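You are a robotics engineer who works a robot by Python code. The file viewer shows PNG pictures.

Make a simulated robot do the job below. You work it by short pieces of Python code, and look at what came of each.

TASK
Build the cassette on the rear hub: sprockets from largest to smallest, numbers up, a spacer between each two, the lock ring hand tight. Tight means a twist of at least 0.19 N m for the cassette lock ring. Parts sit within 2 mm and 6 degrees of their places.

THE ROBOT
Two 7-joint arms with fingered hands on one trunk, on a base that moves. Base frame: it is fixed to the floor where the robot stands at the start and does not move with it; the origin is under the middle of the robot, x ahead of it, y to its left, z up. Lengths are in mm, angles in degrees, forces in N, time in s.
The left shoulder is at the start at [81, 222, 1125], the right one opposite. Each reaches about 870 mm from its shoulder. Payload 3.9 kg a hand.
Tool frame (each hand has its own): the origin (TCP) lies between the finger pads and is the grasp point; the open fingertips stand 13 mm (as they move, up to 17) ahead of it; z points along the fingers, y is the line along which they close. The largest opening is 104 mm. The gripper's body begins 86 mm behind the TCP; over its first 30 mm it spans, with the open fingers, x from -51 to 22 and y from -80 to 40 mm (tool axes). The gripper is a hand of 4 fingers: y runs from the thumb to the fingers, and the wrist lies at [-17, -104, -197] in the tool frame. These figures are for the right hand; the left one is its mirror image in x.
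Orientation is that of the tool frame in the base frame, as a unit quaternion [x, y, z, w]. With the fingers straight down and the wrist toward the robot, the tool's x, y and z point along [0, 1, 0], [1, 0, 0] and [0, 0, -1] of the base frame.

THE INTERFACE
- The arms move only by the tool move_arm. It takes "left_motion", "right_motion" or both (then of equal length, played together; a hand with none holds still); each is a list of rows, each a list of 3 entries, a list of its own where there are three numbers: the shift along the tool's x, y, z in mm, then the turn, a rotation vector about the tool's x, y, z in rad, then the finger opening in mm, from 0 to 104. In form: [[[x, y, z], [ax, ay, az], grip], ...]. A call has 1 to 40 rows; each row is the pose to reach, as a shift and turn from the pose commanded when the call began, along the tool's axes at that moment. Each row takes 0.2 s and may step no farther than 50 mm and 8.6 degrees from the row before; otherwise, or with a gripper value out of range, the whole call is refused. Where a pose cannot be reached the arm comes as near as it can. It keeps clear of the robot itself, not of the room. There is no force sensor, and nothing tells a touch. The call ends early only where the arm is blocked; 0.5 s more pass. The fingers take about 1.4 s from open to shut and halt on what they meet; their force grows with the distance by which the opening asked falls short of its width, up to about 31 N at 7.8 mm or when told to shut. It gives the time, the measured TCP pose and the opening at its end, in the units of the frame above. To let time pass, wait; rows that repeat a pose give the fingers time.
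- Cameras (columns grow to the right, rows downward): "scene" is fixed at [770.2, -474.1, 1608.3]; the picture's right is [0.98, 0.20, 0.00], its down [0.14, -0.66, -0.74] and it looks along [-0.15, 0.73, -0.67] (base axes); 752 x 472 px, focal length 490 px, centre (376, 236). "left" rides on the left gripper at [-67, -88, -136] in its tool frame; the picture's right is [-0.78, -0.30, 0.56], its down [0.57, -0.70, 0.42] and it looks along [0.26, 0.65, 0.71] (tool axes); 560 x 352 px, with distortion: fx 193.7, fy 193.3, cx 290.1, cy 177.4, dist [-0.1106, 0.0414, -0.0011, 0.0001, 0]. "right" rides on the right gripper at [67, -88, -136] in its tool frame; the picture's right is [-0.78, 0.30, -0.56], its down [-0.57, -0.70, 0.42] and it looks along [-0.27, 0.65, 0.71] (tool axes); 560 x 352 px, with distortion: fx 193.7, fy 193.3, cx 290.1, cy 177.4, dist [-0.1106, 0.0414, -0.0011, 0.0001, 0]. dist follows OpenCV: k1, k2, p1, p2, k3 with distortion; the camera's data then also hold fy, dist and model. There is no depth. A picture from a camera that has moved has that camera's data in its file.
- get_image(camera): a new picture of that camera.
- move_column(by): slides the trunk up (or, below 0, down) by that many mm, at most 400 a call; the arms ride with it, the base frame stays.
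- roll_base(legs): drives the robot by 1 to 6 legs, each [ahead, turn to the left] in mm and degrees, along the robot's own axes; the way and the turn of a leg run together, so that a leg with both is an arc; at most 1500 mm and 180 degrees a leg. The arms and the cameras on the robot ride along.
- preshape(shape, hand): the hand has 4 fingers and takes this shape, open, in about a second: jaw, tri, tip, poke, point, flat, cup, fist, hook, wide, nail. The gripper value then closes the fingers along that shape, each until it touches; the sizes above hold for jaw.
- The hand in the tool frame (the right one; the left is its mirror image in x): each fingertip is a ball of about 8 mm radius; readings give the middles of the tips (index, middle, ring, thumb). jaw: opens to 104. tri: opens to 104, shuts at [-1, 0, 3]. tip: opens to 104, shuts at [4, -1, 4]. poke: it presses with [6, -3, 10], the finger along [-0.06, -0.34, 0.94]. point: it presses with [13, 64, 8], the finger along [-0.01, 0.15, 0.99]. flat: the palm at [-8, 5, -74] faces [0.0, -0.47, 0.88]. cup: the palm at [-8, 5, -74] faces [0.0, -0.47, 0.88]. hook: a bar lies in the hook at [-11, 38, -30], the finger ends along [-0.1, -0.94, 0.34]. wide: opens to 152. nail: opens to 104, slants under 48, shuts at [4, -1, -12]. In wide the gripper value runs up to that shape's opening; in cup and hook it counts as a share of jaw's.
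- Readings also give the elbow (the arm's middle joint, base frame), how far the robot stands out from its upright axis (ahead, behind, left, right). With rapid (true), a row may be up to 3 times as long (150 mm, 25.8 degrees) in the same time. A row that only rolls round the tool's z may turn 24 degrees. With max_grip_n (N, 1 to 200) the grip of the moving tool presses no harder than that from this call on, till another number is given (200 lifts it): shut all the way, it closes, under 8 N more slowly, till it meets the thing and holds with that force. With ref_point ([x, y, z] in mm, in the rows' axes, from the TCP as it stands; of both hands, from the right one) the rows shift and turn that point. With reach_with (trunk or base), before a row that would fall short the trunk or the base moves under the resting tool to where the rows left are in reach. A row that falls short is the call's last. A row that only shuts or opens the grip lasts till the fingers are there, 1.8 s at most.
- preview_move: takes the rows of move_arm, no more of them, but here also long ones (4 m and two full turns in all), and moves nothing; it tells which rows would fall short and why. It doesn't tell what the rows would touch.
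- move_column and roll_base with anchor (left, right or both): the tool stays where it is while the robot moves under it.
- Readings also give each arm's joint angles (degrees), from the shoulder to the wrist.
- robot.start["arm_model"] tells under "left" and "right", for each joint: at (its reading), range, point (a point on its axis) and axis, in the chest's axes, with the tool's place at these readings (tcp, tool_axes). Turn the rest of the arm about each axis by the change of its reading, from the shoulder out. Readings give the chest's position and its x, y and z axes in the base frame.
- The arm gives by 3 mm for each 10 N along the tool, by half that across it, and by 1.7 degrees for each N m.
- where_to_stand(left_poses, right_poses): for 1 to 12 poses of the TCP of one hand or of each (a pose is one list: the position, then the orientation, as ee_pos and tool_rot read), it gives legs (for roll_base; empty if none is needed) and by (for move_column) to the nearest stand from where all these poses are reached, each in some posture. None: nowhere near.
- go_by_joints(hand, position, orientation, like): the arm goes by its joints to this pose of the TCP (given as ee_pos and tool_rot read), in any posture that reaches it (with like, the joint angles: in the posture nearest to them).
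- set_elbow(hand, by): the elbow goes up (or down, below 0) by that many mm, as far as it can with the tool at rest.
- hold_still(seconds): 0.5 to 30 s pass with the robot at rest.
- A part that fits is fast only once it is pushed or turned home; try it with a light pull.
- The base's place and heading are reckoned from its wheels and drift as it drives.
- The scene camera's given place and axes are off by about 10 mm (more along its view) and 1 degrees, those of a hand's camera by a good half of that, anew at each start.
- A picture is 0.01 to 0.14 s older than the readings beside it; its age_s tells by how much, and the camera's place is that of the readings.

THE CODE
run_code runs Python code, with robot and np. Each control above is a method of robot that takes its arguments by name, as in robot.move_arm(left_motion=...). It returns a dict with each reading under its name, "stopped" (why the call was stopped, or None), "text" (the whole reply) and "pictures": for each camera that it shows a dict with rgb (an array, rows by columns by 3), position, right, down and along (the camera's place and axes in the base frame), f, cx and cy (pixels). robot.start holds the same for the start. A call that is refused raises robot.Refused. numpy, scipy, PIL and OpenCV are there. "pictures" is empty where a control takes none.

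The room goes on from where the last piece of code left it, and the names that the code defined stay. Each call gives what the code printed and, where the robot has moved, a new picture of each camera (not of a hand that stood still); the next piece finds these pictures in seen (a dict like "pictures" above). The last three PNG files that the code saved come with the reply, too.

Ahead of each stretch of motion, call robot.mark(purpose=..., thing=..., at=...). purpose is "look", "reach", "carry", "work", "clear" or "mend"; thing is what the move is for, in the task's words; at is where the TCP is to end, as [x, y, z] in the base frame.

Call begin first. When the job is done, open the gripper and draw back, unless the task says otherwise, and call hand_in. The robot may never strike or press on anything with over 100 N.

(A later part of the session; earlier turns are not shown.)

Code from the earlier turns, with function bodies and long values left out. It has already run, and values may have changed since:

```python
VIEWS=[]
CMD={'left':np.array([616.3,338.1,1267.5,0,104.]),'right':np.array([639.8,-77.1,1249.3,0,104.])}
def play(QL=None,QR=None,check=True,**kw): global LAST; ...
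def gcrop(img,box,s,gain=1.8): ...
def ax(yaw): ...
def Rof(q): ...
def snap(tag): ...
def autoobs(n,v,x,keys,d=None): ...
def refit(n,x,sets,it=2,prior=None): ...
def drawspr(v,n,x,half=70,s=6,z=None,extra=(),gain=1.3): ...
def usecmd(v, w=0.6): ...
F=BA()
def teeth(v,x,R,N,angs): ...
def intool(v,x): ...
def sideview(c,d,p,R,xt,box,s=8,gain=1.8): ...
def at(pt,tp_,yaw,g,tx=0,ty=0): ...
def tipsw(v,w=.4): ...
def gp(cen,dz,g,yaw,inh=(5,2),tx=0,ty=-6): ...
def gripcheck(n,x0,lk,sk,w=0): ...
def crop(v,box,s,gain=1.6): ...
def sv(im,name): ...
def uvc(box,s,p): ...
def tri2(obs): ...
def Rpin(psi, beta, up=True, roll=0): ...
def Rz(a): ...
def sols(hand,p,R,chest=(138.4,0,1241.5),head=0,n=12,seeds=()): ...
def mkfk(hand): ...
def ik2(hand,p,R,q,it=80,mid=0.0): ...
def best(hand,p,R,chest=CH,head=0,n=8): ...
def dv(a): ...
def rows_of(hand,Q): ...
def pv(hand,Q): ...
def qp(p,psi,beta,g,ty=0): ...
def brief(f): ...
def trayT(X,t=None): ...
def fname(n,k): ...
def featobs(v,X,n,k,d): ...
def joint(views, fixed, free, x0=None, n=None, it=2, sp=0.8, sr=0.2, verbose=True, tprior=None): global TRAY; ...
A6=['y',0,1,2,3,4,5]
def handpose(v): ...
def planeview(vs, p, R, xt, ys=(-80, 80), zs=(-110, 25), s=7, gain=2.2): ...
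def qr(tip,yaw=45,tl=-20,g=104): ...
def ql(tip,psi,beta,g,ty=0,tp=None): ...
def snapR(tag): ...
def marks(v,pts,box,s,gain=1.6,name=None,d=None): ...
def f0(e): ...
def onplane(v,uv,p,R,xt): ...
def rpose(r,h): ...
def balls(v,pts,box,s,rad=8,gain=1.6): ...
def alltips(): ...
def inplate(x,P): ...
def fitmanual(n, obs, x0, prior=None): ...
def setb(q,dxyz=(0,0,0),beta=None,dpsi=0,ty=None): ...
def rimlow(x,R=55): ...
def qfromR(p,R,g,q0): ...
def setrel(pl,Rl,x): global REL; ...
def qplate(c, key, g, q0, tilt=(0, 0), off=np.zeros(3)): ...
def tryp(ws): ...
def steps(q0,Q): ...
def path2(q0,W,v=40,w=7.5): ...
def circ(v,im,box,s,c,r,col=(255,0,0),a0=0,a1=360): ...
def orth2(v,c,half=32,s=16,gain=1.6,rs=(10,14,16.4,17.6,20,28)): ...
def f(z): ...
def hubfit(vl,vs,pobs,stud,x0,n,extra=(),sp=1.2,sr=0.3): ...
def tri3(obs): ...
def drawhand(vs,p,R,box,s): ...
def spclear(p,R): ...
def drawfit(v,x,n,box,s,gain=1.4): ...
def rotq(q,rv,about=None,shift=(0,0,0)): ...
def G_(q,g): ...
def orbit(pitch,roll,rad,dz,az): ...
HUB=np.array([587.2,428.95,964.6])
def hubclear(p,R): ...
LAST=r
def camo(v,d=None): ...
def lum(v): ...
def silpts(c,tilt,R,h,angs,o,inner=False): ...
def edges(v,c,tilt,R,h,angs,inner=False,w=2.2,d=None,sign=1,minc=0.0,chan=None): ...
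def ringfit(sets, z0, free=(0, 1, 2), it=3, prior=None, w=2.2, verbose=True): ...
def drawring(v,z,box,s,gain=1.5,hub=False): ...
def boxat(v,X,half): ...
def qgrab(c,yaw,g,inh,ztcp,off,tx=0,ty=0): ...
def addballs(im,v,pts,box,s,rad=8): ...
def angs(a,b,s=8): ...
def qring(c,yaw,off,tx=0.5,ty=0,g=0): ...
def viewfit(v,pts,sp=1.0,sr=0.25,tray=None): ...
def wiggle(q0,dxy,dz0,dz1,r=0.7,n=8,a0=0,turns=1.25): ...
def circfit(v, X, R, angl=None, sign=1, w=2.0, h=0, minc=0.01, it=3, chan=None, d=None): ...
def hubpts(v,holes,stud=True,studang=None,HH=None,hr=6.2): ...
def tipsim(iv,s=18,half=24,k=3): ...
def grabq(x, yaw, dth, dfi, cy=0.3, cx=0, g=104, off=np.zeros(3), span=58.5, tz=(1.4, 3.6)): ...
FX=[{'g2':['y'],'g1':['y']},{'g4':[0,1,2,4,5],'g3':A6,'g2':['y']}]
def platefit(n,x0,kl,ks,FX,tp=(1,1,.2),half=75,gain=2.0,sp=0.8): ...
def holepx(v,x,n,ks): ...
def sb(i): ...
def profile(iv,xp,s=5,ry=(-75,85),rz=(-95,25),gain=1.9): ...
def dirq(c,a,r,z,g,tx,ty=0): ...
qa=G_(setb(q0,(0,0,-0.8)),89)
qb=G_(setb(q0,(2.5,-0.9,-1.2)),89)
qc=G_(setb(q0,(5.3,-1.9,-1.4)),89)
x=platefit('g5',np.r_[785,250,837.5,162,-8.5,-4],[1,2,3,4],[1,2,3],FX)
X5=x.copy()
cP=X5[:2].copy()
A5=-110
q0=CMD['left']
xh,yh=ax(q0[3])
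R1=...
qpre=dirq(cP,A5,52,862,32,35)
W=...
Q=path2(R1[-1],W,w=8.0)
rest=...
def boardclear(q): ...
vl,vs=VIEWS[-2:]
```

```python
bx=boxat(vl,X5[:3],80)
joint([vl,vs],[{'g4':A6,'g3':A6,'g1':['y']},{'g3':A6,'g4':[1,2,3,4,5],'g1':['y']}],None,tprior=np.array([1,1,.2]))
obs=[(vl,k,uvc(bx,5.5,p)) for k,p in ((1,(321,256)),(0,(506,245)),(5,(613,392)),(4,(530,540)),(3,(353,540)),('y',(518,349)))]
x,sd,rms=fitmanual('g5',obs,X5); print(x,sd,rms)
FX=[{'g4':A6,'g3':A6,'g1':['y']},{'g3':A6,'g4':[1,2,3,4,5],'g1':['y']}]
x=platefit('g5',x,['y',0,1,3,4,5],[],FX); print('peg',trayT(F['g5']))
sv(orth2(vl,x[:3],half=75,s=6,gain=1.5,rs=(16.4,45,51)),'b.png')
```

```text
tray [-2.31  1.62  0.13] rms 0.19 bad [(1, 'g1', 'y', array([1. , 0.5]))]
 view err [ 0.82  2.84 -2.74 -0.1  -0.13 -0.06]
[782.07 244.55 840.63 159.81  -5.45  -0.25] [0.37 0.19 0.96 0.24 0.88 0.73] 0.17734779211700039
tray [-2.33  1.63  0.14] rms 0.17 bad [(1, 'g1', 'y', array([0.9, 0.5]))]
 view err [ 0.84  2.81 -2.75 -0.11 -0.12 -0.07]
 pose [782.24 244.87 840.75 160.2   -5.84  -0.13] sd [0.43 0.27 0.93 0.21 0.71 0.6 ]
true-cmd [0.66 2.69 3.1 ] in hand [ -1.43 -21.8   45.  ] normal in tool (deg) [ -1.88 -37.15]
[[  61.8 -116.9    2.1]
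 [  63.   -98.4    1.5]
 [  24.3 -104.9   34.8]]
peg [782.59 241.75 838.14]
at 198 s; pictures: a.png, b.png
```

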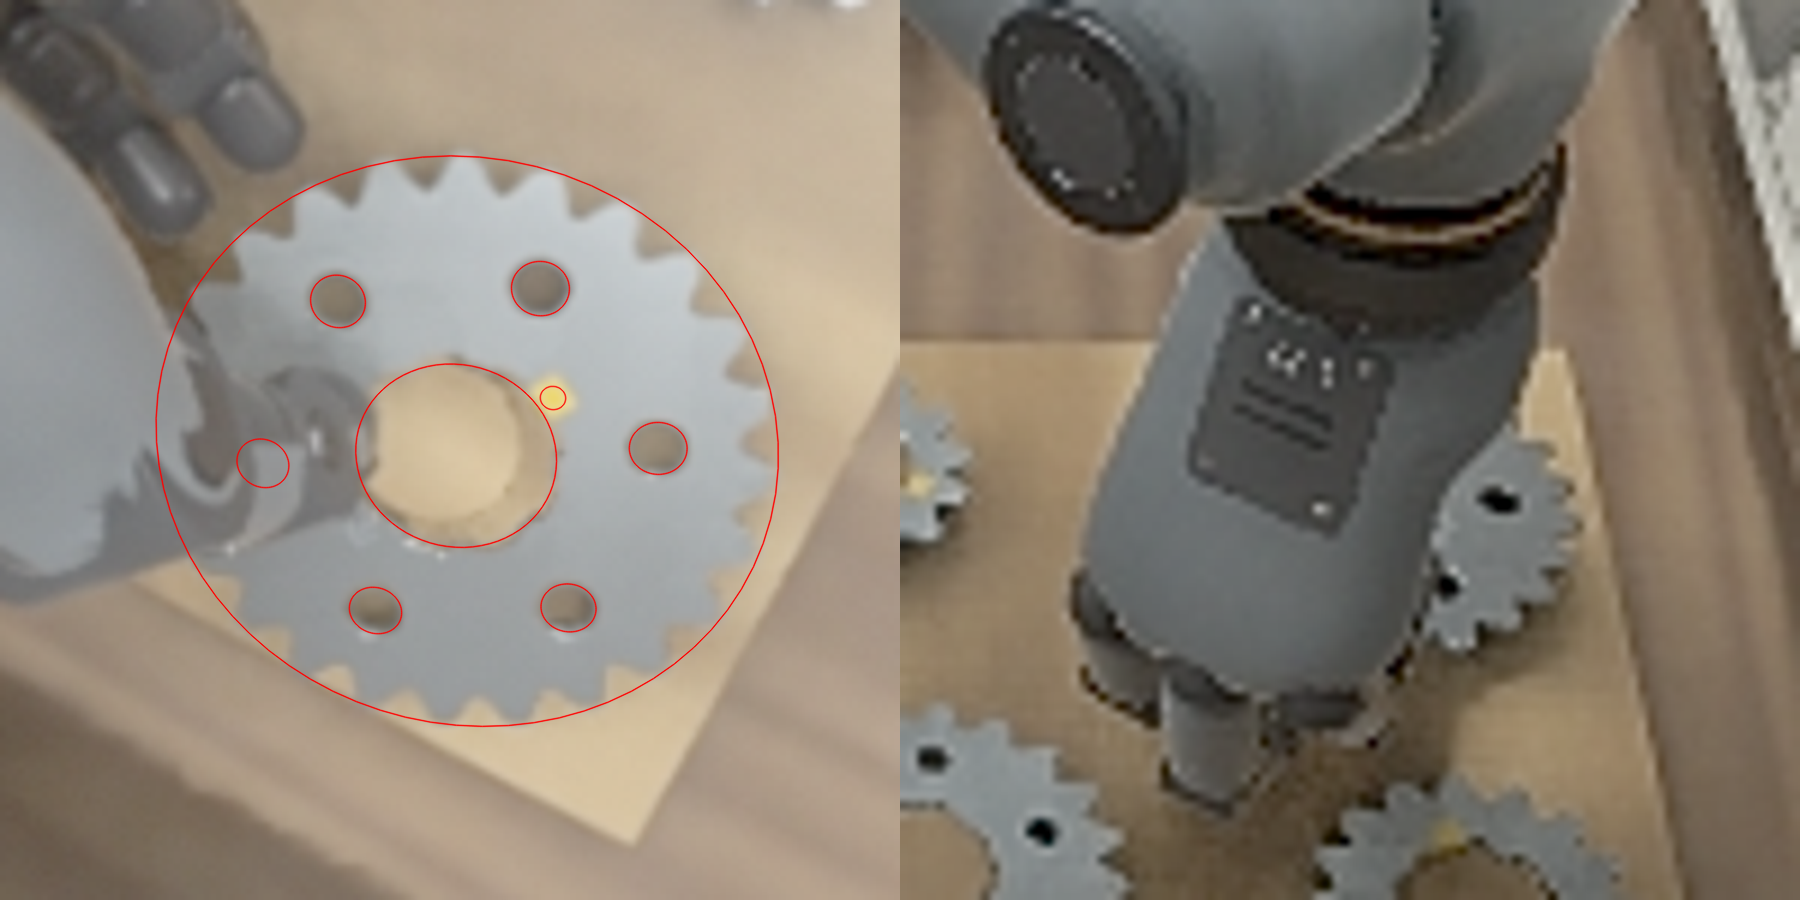

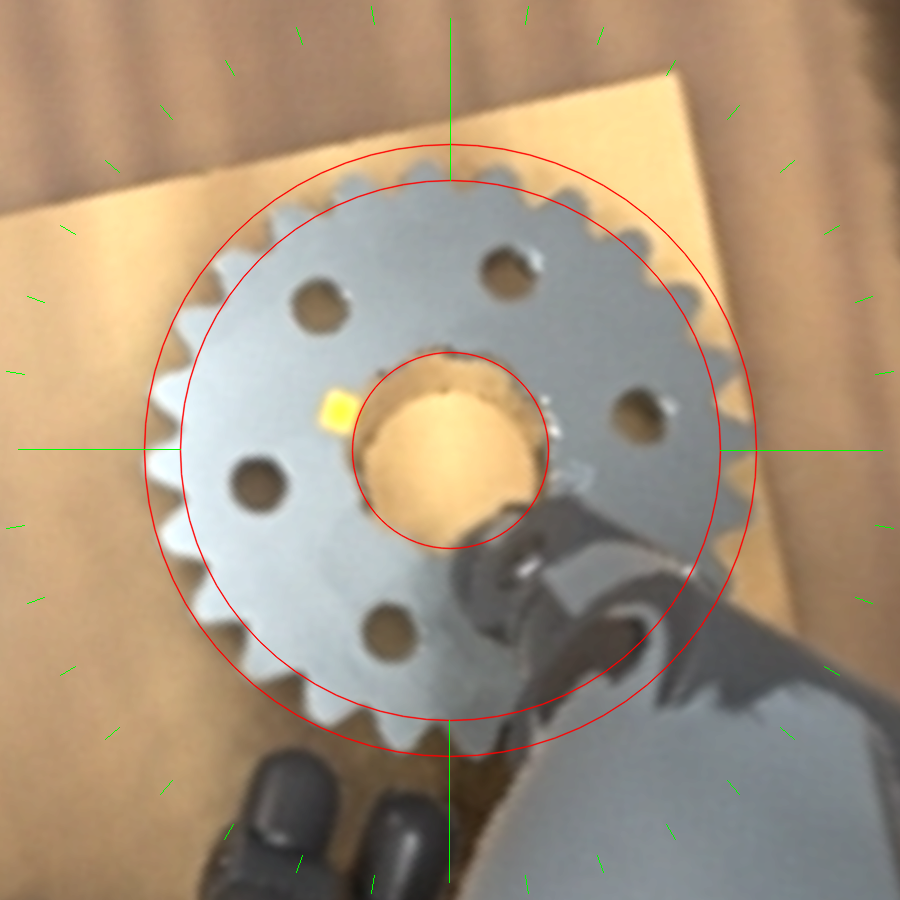

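```python
off=np.array([0.2,2.0,2.4])
def qfing(Pf,yaw,g,tx,off,ty=0):
    # command that puts the middle between the two fingertips at Pf
    q=np.array([0,0,0,yaw,g,tx,ty],float); q[:3]=np.array(Pf)-Rof(q)@np.array([1.1,8+0.5*g,3.7])-off; return q
c0=np.array([782.6,245.6]); u=dv(A5)[:2]
def PF(r,z,c=None): return np.r_[(c0 if c is None else c)+r*u,z]
W=[qfing(PF(64,840),A5,38,35,off),qfing(PF(60,836.9),A5,38,35,off),qfing(PF(55,836.8),A5,38,35,off),qfing(PF(51,836.8),A5,38,35,off),qfing(PF(48,836.8),A5,38,35,off)]
print(np.array(W),[boardclear(q) for q in W])
play(np.array(W)); snap('g5 under1'); vl,vs=VIEWS[-2:]; usecmd(vl,0.6)
joint([vl,vs],FX,None,tprior=np.array([1,1,.2]))
bx=boxat(vl,x[:3],80); sv(drawfit(vl,x,'g5',bx,5.5,1.8),'a.png')
```

```text
[[ 766.32  202.62  856.12 -110.     38.     35.      0.  ]
 [ 767.68  206.38  853.02 -110.     38.     35.      0.  ]
 [ 769.39  211.08  852.92 -110.     38.     35.      0.  ]
 [ 770.76  214.84  852.92 -110.     38.     35.      0.  ]
 [ 771.79  217.66  852.92 -110.     38.     35.      0.  ]] [26, 24, 21, 19, 18]
t 199.1 stopped None cmd [ 771.79  217.66  852.92 -110.     38.     35.      0.  ] d [ 0.51 -1.26  2.18] yaw -110.06 tilt [11.41 30.43] grip 38.1
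views 132 133 cam-cmd [ 0.06 -1.9   2.91] rot err [-0.53  0.23  0.1 ] tips [[-9.8, 27.3, 3.7], [11.2, 26.9, 4.0], [30.1, -7.6, -54.5], [0.4, -28.6, 2.8]]
tray [-2.34  1.69  0.15] rms 0.19 bad [(1, 'g1', 'y', array([1. , 0.4]))]
 view err [-0.98  1.68 -3.54 -0.19 -0.09 -0.13]
at 199 s; pictures: scene, left, a.png
```

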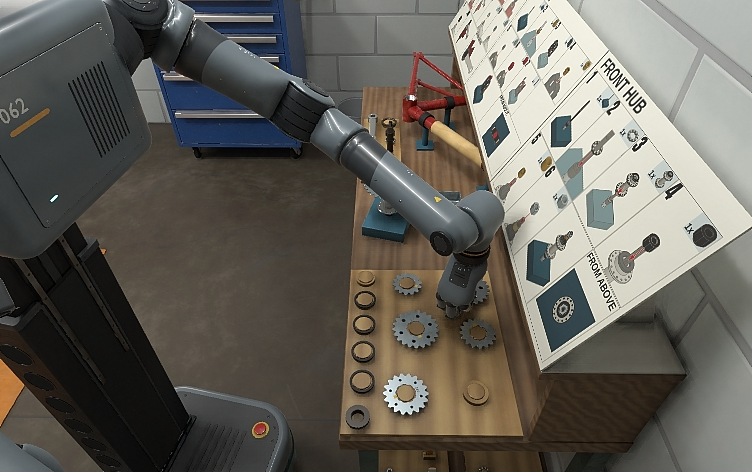

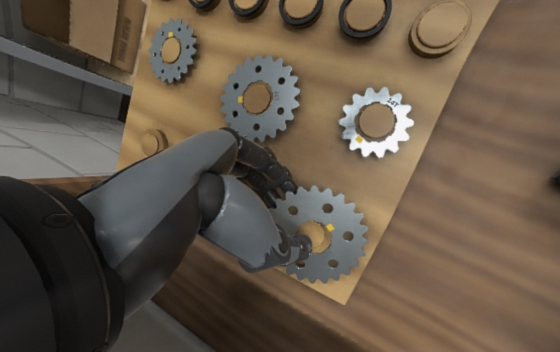

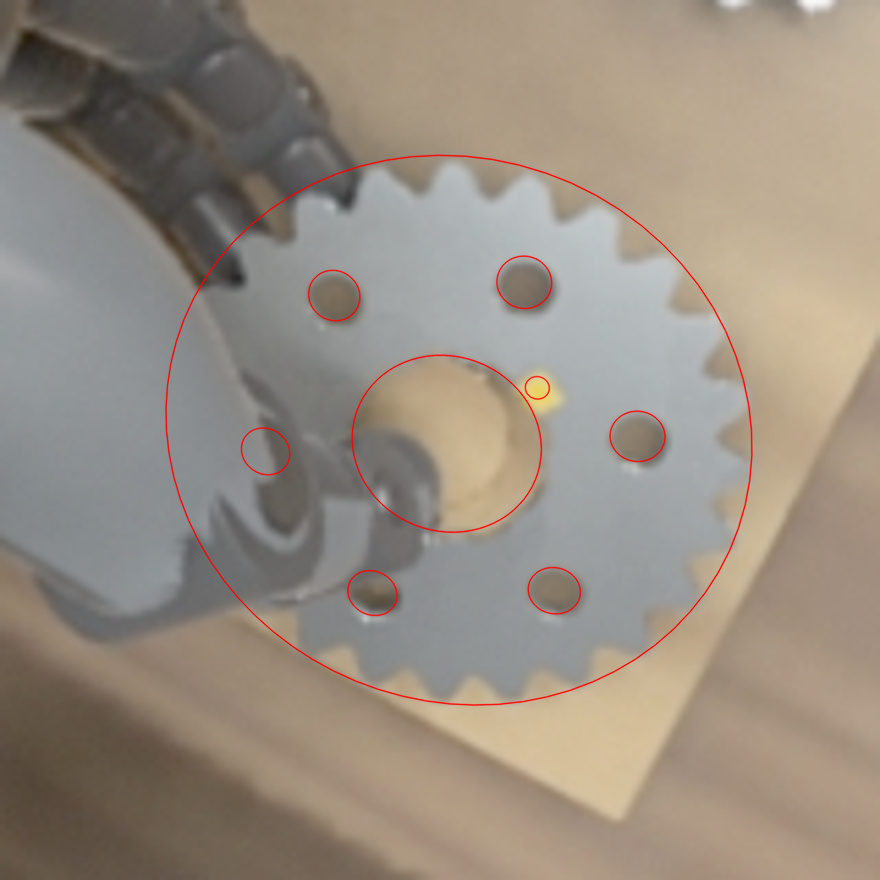

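```python
x=platefit('g5',x,['y',0,1,4,5],[],FX); print('peg',trayT(F['g5']))
pl,Rl=handpose(vl); print(pl+np.array(LAST['left_fingertips'])@Rl.T)
sv(np.hstack([orth2(VIEWS[130],np.r_[770,205,846],half=30,s=14,gain=1.7,rs=()),orth2(vl,np.r_[770,205,843],half=30,s=14,gain=1.7,rs=())]),'b.png')
```

```text
tray [-2.34  1.69  0.15] rms 0.18 bad [(1, 'g1', 'y', array([1. , 0.4]))]
 view err [-0.98  1.68 -3.54 -0.19 -0.09 -0.13]
 pose [782.65 245.71 840.41 160.19  -6.17   2.22] sd [0.42 0.29 0.97 0.26 0.87 1.03]
true-cmd [1.12 0.34 4.6 ] in hand [ -0.43 -14.5   30.74] normal in tool (deg) [  0.26 -37.66]
[[  50.2 -120.8   -7.1]
 [  50.2  -96.6   -7. ]
 [   7.8 -105.    30.3]]
peg [782.56 241.83 838.14]
[[756.81 202.16 838.95]
 [776.71 195.44 839.04]
 [792.51 184.63 906.88]
 [781.84 241.51 871.43]]
at 199 s; pictures: a.png, b.png
```

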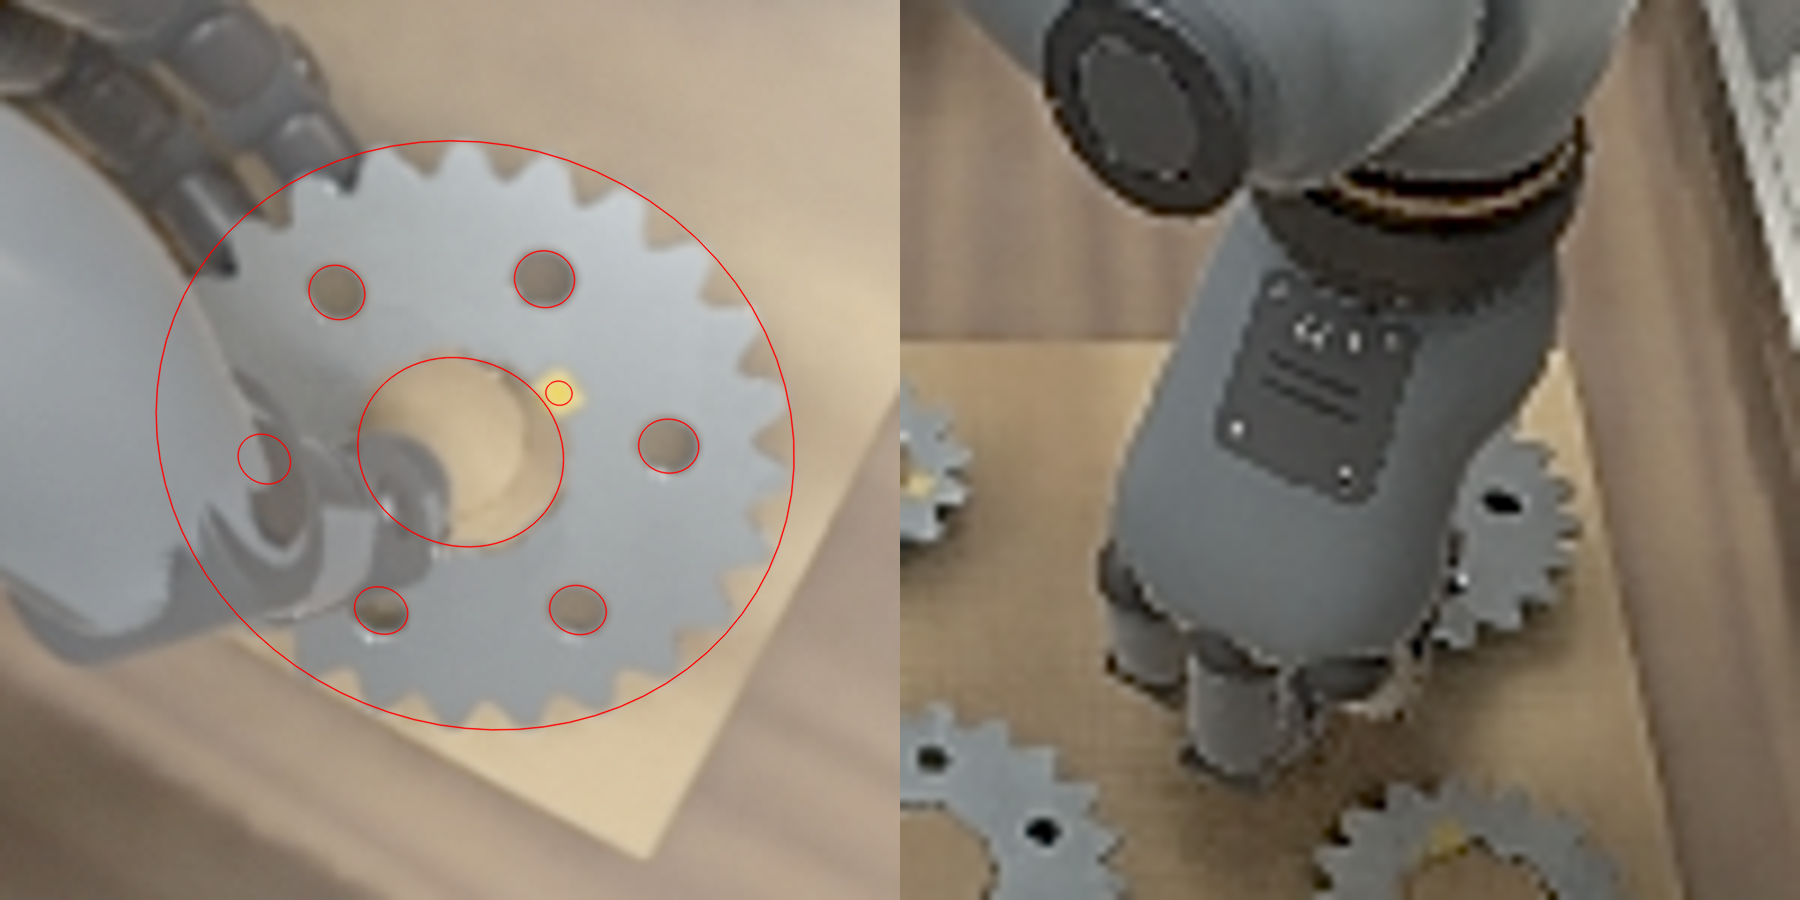

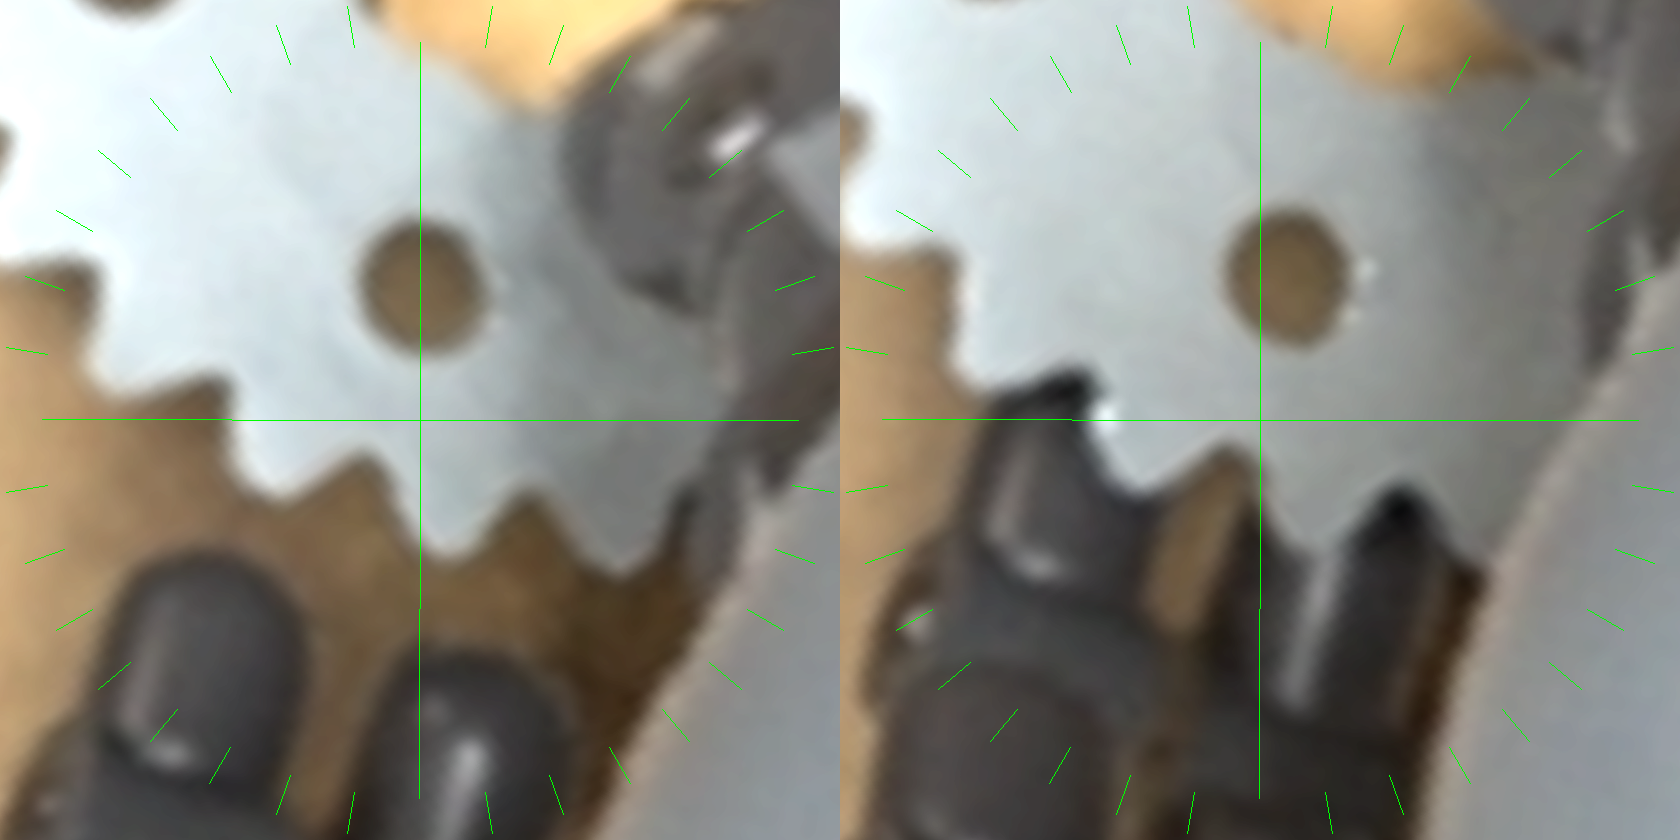

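```python
q0=CMD['left']; U=-dv(A5)
play(np.array([setb(q0,2*U),setb(q0,4.3*U),setb(q0,6*U)])); snap('g5 under2'); vl,vs=VIEWS[-2:]; usecmd(vl,0.6)
joint([vl,vs],FX,None,tprior=np.array([1,1,.2]),verbose=False)
x=platefit('g5',x+np.r_[1.5*U,0,0,0],['y',0,1,4,5],[],FX); print('peg',trayT(F['g5']))
pl,Rl=handpose(vl); print(pl+np.array(LAST['left_fingertips'])@Rl.T)
```

```text
t 200.2 stopped None cmd [ 773.84  223.3   852.92 -110.     38.     35.      0.  ] d [-0.94 -3.    2.58] yaw -110.06 tilt [11.41 30.43] grip 37.9
views 134 135 cam-cmd [ 0.11 -4.02  3.16] rot err [-0.45  0.33  0.04] tips [[-8.5, 25.3, 4.4], [11.2, 26.9, 4.0], [30.1, -7.6, -54.5], [0.4, -28.6, 2.8]]
tray [-2.31  1.7   0.14] rms 0.18 bad [(1, 'g1', 'y', array([1. , 0.4]))]
 view err [-1.13  1.68 -3.8  -0.18 -0.12 -0.14]
 pose [783.97 247.66 839.8  159.98  -9.81   2.59] sd [0.44 0.28 1.   0.26 0.84 0.96]
true-cmd [ 0.88 -0.59  5.05] in hand [ -0.   -11.59  30.06] normal in tool (deg) [ -0.5  -40.29]
[[  45.1 -121.    -7.6]
 [  47.   -96.4   -8.6]
 [   7.1 -104.6   31.3]]
peg [782.63 241.82 838.14]
[[760.58 208.36 839.92]
 [778.56 200.15 839.49]
 [794.19 189.33 907.37]
 [783.61 246.22 871.9 ]]
at 200 s; pictures: scene, left, a.png
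```

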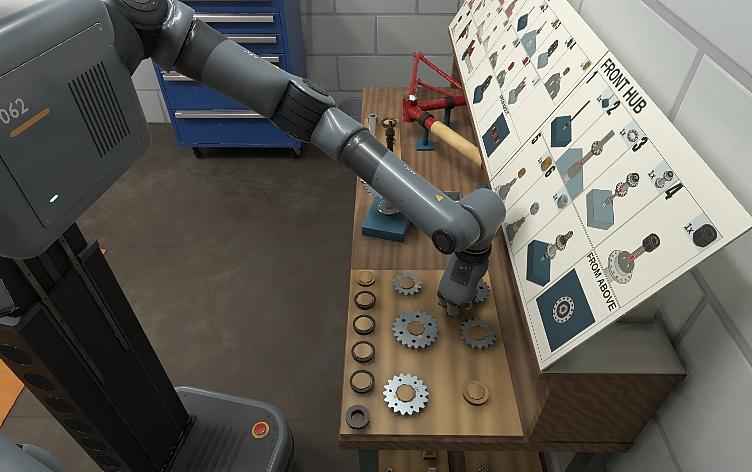

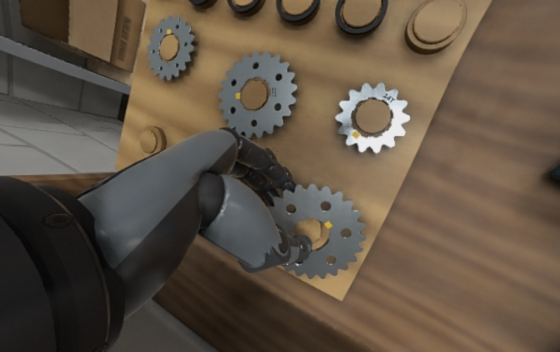

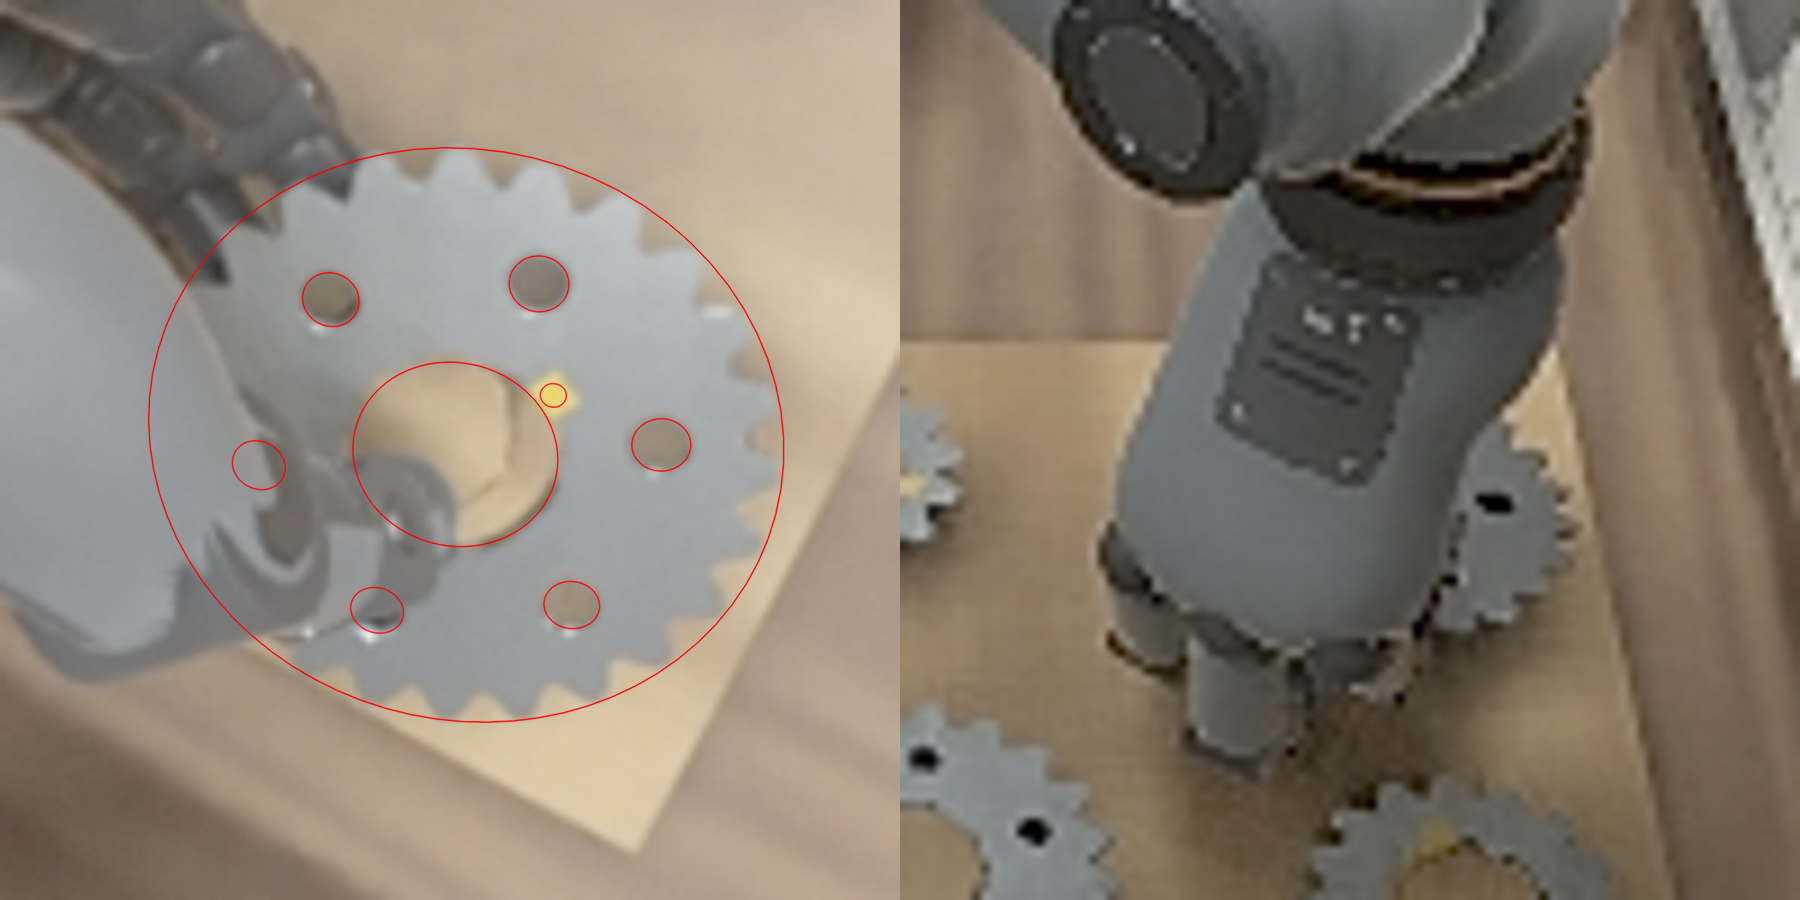

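```python
q0=CMD['left']; Pf0=q0[:3]+Rof(q0)@np.array([1.1,27,3.7])
def qq(g,tx,zc,din):
    q=qfing(Pf0+din*U,A5,g,tx,np.zeros(3)); q[2]=zc; return q
Q=np.array([qq(38,35,853.3,1.5),qq(29,37,854.7,2.8),qq(19,40,856.2,4),qq(10,43,856.8,5),qq(4,45,857,5.5),qq(0,46,857.2,5.5),qq(0,46,857.2,5.5)])
print(Q)
robot.mark(purpose='reach',thing='second-largest sprocket',at=[float(a) for a in Q[-1][:3]])
play(Q,max_grip_n=200); snap('g5 pinch'); vl,vs=VIEWS[-2:]; usecmd(vl,0.6)
joint([vl,vs],FX,None,tprior=np.array([1,1,.2]),verbose=False)
bx=boxat(vl,x[:3],80); sv(drawfit(vl,x,'g5',bx,5.5,1.8),'a.png'); print(bx)
```

```text
[[ 774.35  224.71  853.3  -110.     38.     35.      0.  ]
 [ 773.34  221.93  854.7  -110.     29.     37.      0.  ]
 [ 772.14  218.63  856.2  -110.     19.     40.      0.  ]
 [ 771.1   215.77  856.8  -110.     10.     43.      0.  ]
 [ 770.41  213.86  857.   -110.      4.     45.      0.  ]
 [ 769.87  212.4   857.2  -110.      0.     46.      0.  ]
 [ 769.87  212.4   857.2  -110.      0.     46.      0.  ]]
t 202.1 stopped None cmd [ 769.87  212.4   857.2  -110.      0.     46.      0.  ] d [0.83 0.   0.4 ] yaw -110.40 tilt [14.11 38.81] grip 10.0
views 136 137 cam-cmd [-0.7  -0.03  0.36] rot err [ 0.17 -0.14  0.3 ] tips [[-8.5, 10.8, 3.4], [10.8, 8.1, 2.0], [30.2, -4.5, -64.1], [-2.0, -0.5, -1.9]]
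(235, 156, 395, 316)
at 202 s; pictures: scene, left, a.png
```

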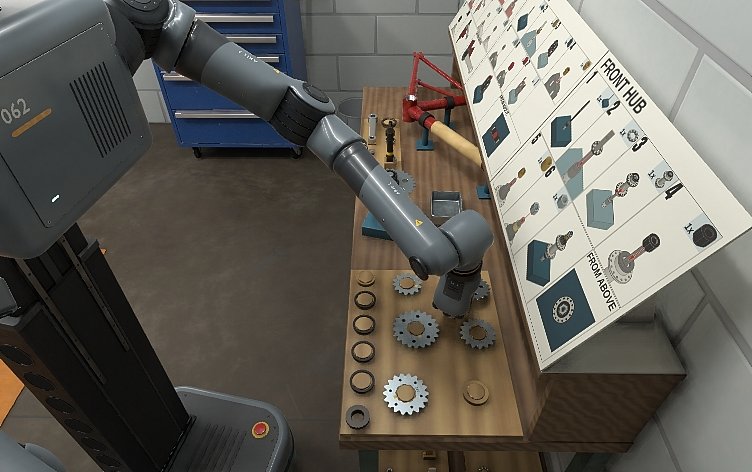

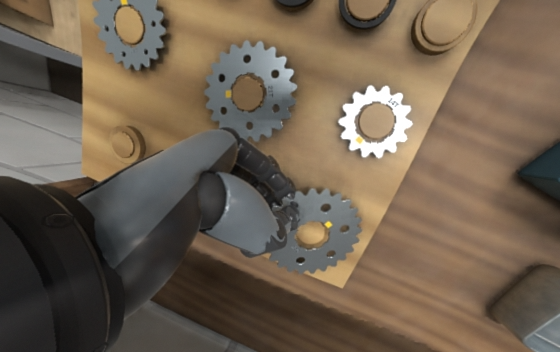

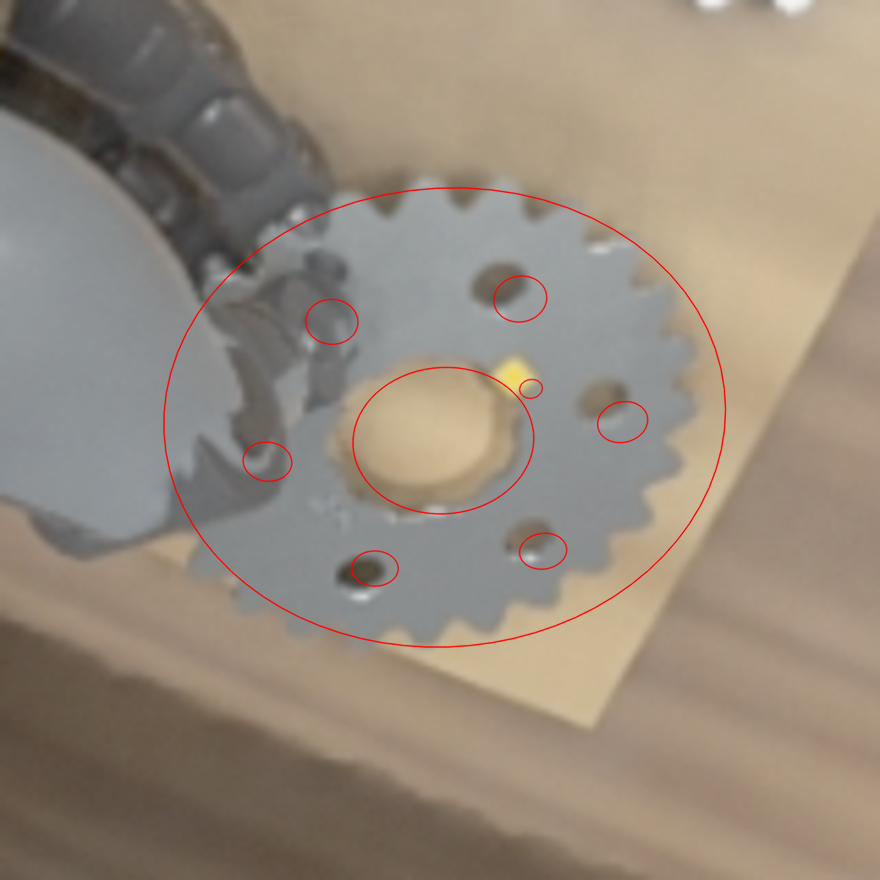

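```python
obs=[(vl,k,uvc(bx,5.5,p)) for k,p in ((0,(500,285)),(5,(602,399)),(4,(529,539)),(3,(360,573)),('y',(512,375)))]
x,sd,rms=fitmanual('g5',obs,x); print(x,sd,rms)
x=platefit('g5',x,['y',0,3,5],[],FX); print('peg',trayT(F['g5']))
sv(np.hstack([np.array(gcrop(VIEWS[82]['c']['rgb'],(245,160,345,260),8,2.0)),np.array(gcrop(vl['c']['rgb'],(245,160,345,260),8,2.0))]),'b.png')
```

```text
[783.02 243.71 843.57 161.29 -16.18  -1.87] [0.64 0.48 1.58 0.32 0.85 0.8 ] 0.12809021132827417
tray [-2.27  1.65  0.13] rms 0.63 bad [(0, 'g3', 'y', array([0.7, 3.5])), (0, 'g3', 0, array([-0.5,  2.3])), (0, 'g3', 5, array([-2.3, -0.4])), (1, 'g1', 'y', array([0.9, 0.4]))]
 view err [ 0.27  3.15 -1.59  0.02 -0.14 -0.13]
 pose [782.62 243.48 844.72 161.5  -16.73  -0.84] sd [0.65 0.46 1.5  0.34 0.99 0.78]
true-cmd [1.43 1.5  1.97] in hand [  0.57 -11.58  32.83] normal in tool (deg) [ -6.63 -50.04]
[[  37.8 -123.9   -4.6]
 [  37.8  -93.9   -3.8]
 [  35.9 -111.9    7.1]]
peg [782.69 241.76 838.14]
at 202 s; pictures: a.png, b.png
```

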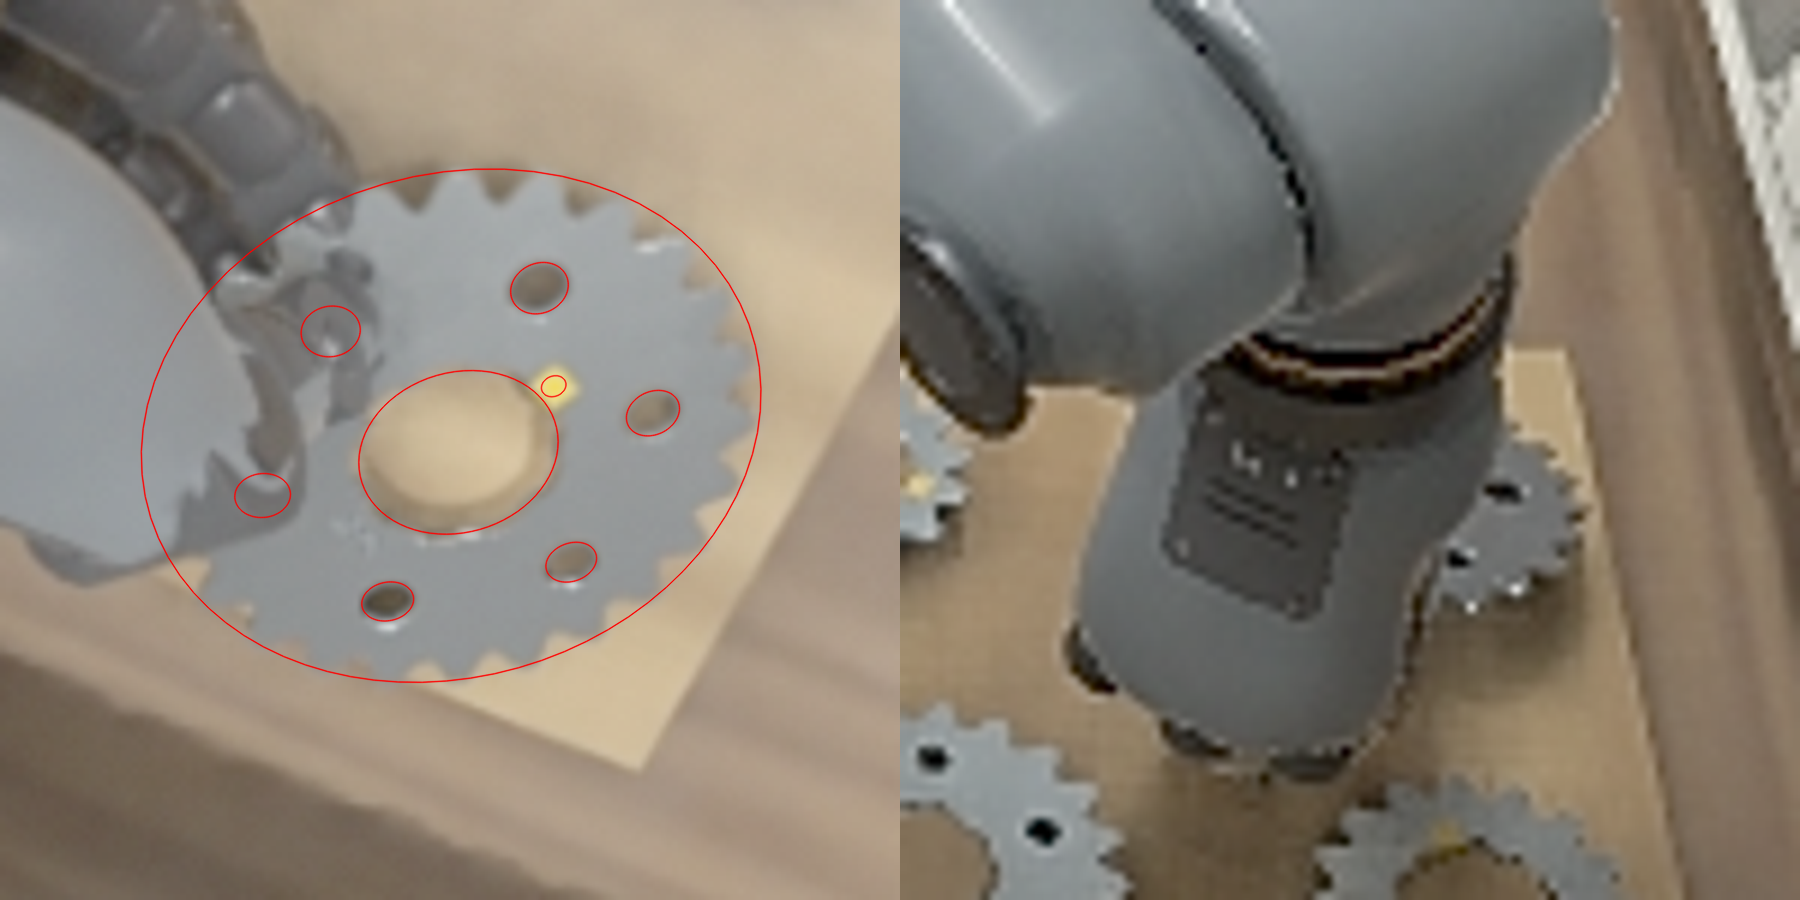

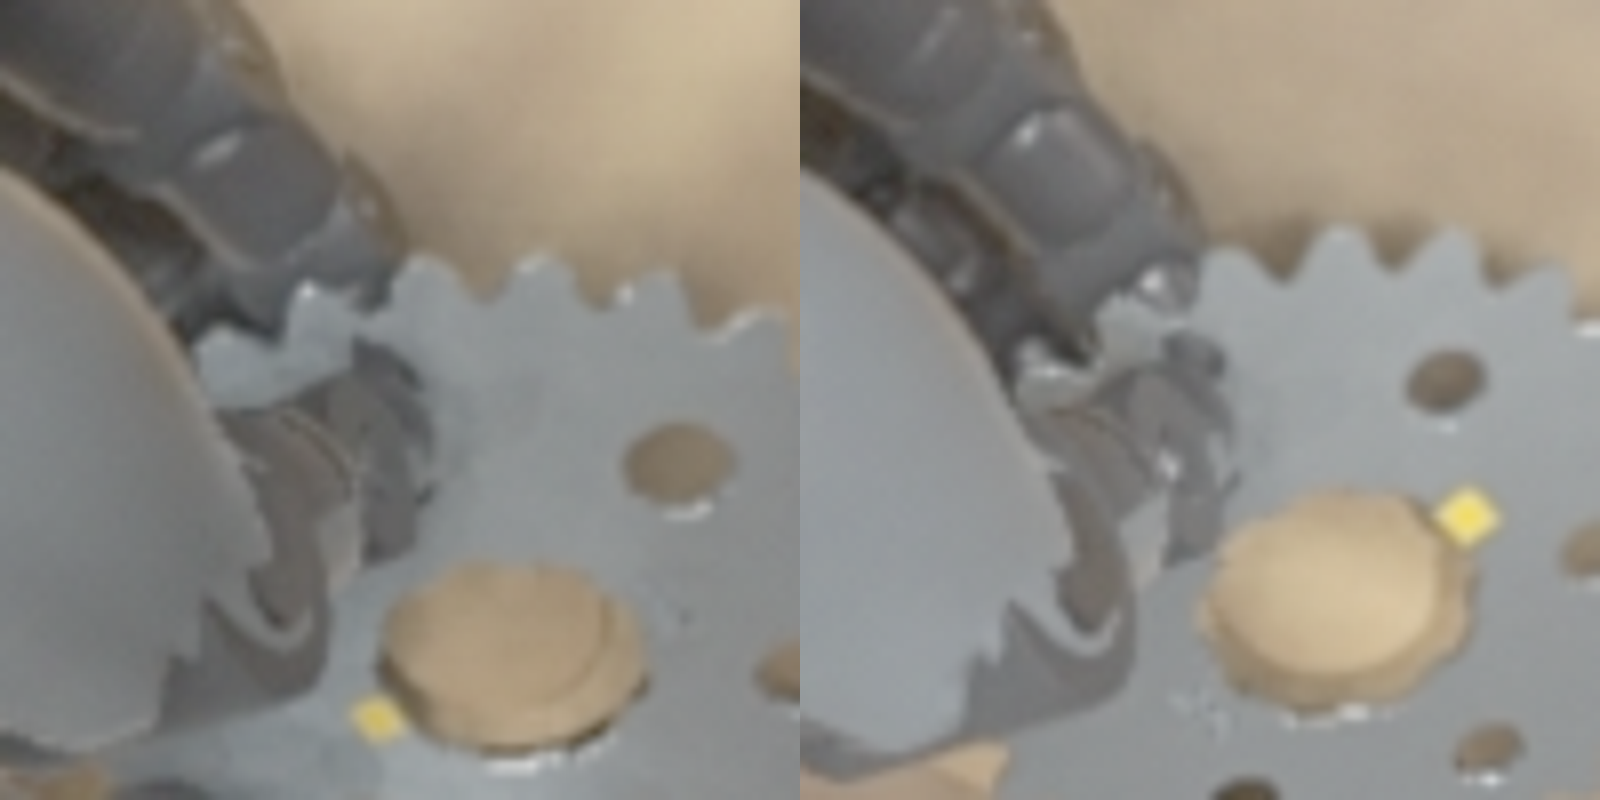

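```python
q0=CMD['left']
def mv(q,dz,back,tx): r=setb(q,np.array([0,0,dz])-back*U); r[5]=tx; return r
Q=np.array([mv(q0,4,1,49),mv(q0,11,3,54),mv(q0,21,7,60),mv(q0,31,12,66),mv(q0,39,16,70),mv(q0,42,18,72)])
robot.mark(purpose='carry',thing='second-largest sprocket',at=[float(a) for a in dirq(HUB,A5+16,37,960,0,80)[:3]])
play(Q); snap('g5 lifted'); vl,vs=VIEWS[-2:]; usecmd(vl,0.6); print(LAST['left_joint angles'],LAST['left_elbow'])
sv(gcrop(vl['c']['rgb'],(230,150,390,310),5.5,1.8),'a.png')
```

```text
t 203.8 stopped None cmd [ 763.72  195.48  899.2  -110.      0.     72.      0.  ] d [ 0.38 -0.28  1.7 ] yaw -109.91 tilt [18.62 51.24] grip 9.4
views 138 139 cam-cmd [-1.02 -0.2   1.58] rot err [ 0.11 -0.04  0.06] tips [[-8.5, 10.8, 3.4], [10.8, 8.1, 2.0], [30.2, -4.5, -64.1], [-2.0, -0.5, -1.9]]
[53.4, 17.2, -74.5, 56.0, 32.8, -87.6, -52.4] [462.1, 242.4, 1176.4]
at 204 s; pictures: scene, left, a.png
```

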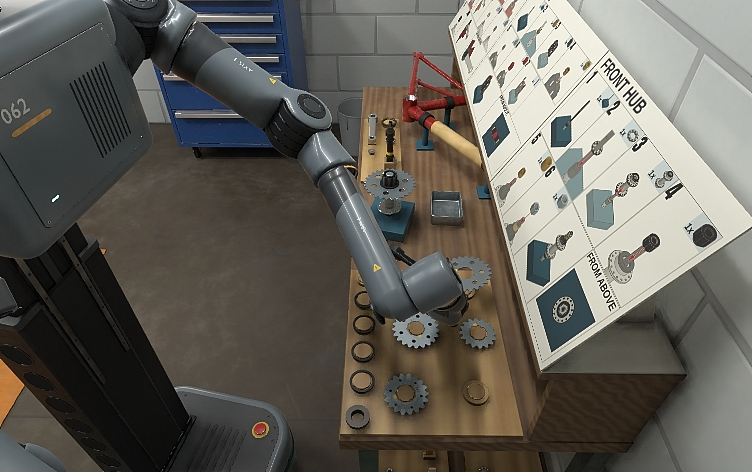

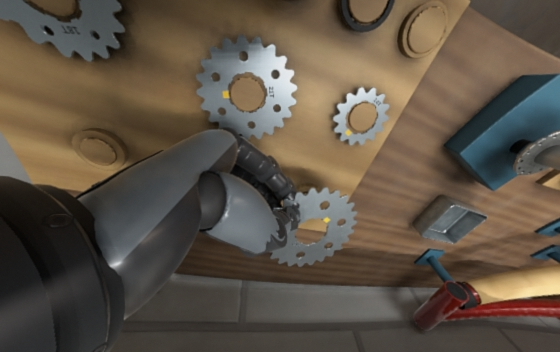

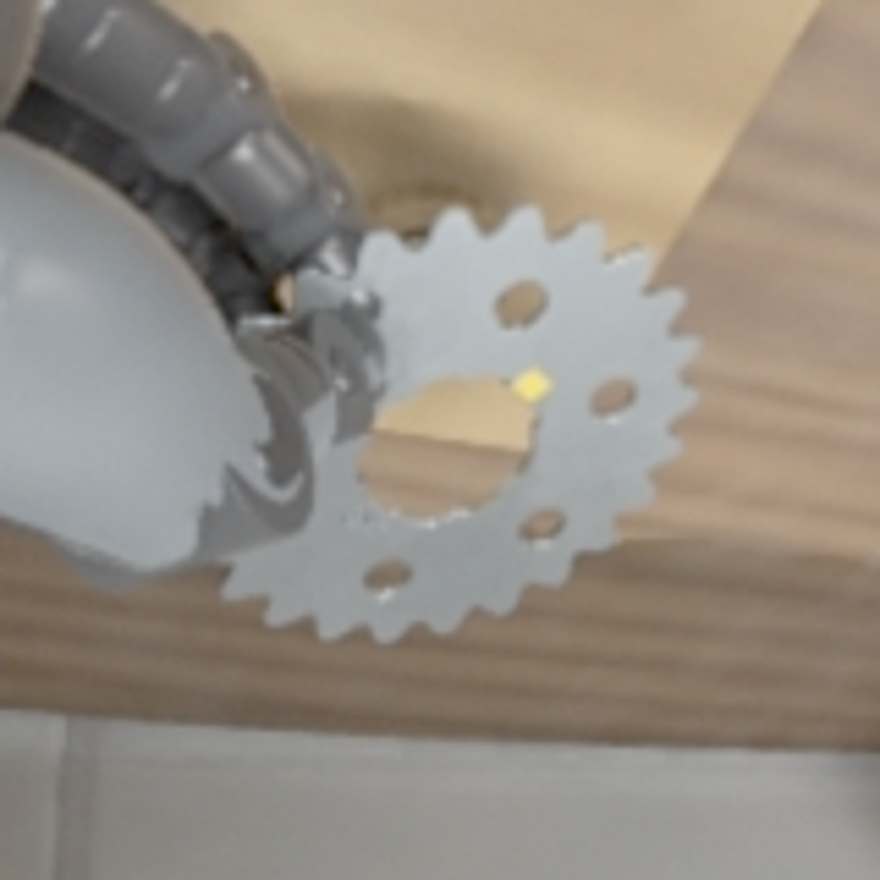

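```python
B=(230,150,390,310)
joint([vl,vs],[{'g4':A6,'g1':['y']},{'g3':A6,'g2':['y']}],None,tprior=np.array([.5,.5,.1]))
obs=[(vl,k,uvc(B,5.5,p)) for k,p in ((0,(520,303)),(5,(612,398)),(4,(542,525)),(3,(388,575)),('y',(532,385)))]
x,sd,rms=fitmanual('g5',obs,np.r_[776,230,895,161,-5,0]); print(x,sd,rms)
bs=boxat(vs,x[:3],36); sv(np.hstack([drawfit(vl,x,'g5',B,5.5,1.8)[:864],drawfit(vs,x,'g5',bs,12,1.4),]),'a.png'); sv(gcrop(vs['c']['rgb'],bs,12,1.4),'b.png')
```

```text
tray [-2.07  1.31  0.02] rms 0.33 bad [(0, 'g4', 4, array([0.3, 1.4])), (1, 'g2', 'y', array([-0.1, -0.7]))]
 view err [-0.82  1.74 -1.57 -0.18 -0.1  -0.03]
[778.87 229.73 895.11 159.78  -1.88  -9.6 ] [0.86 1.05 1.18 0.42 0.75 0.67] 0.1227144869846023
at 204 s; pictures: a.png, b.png
```

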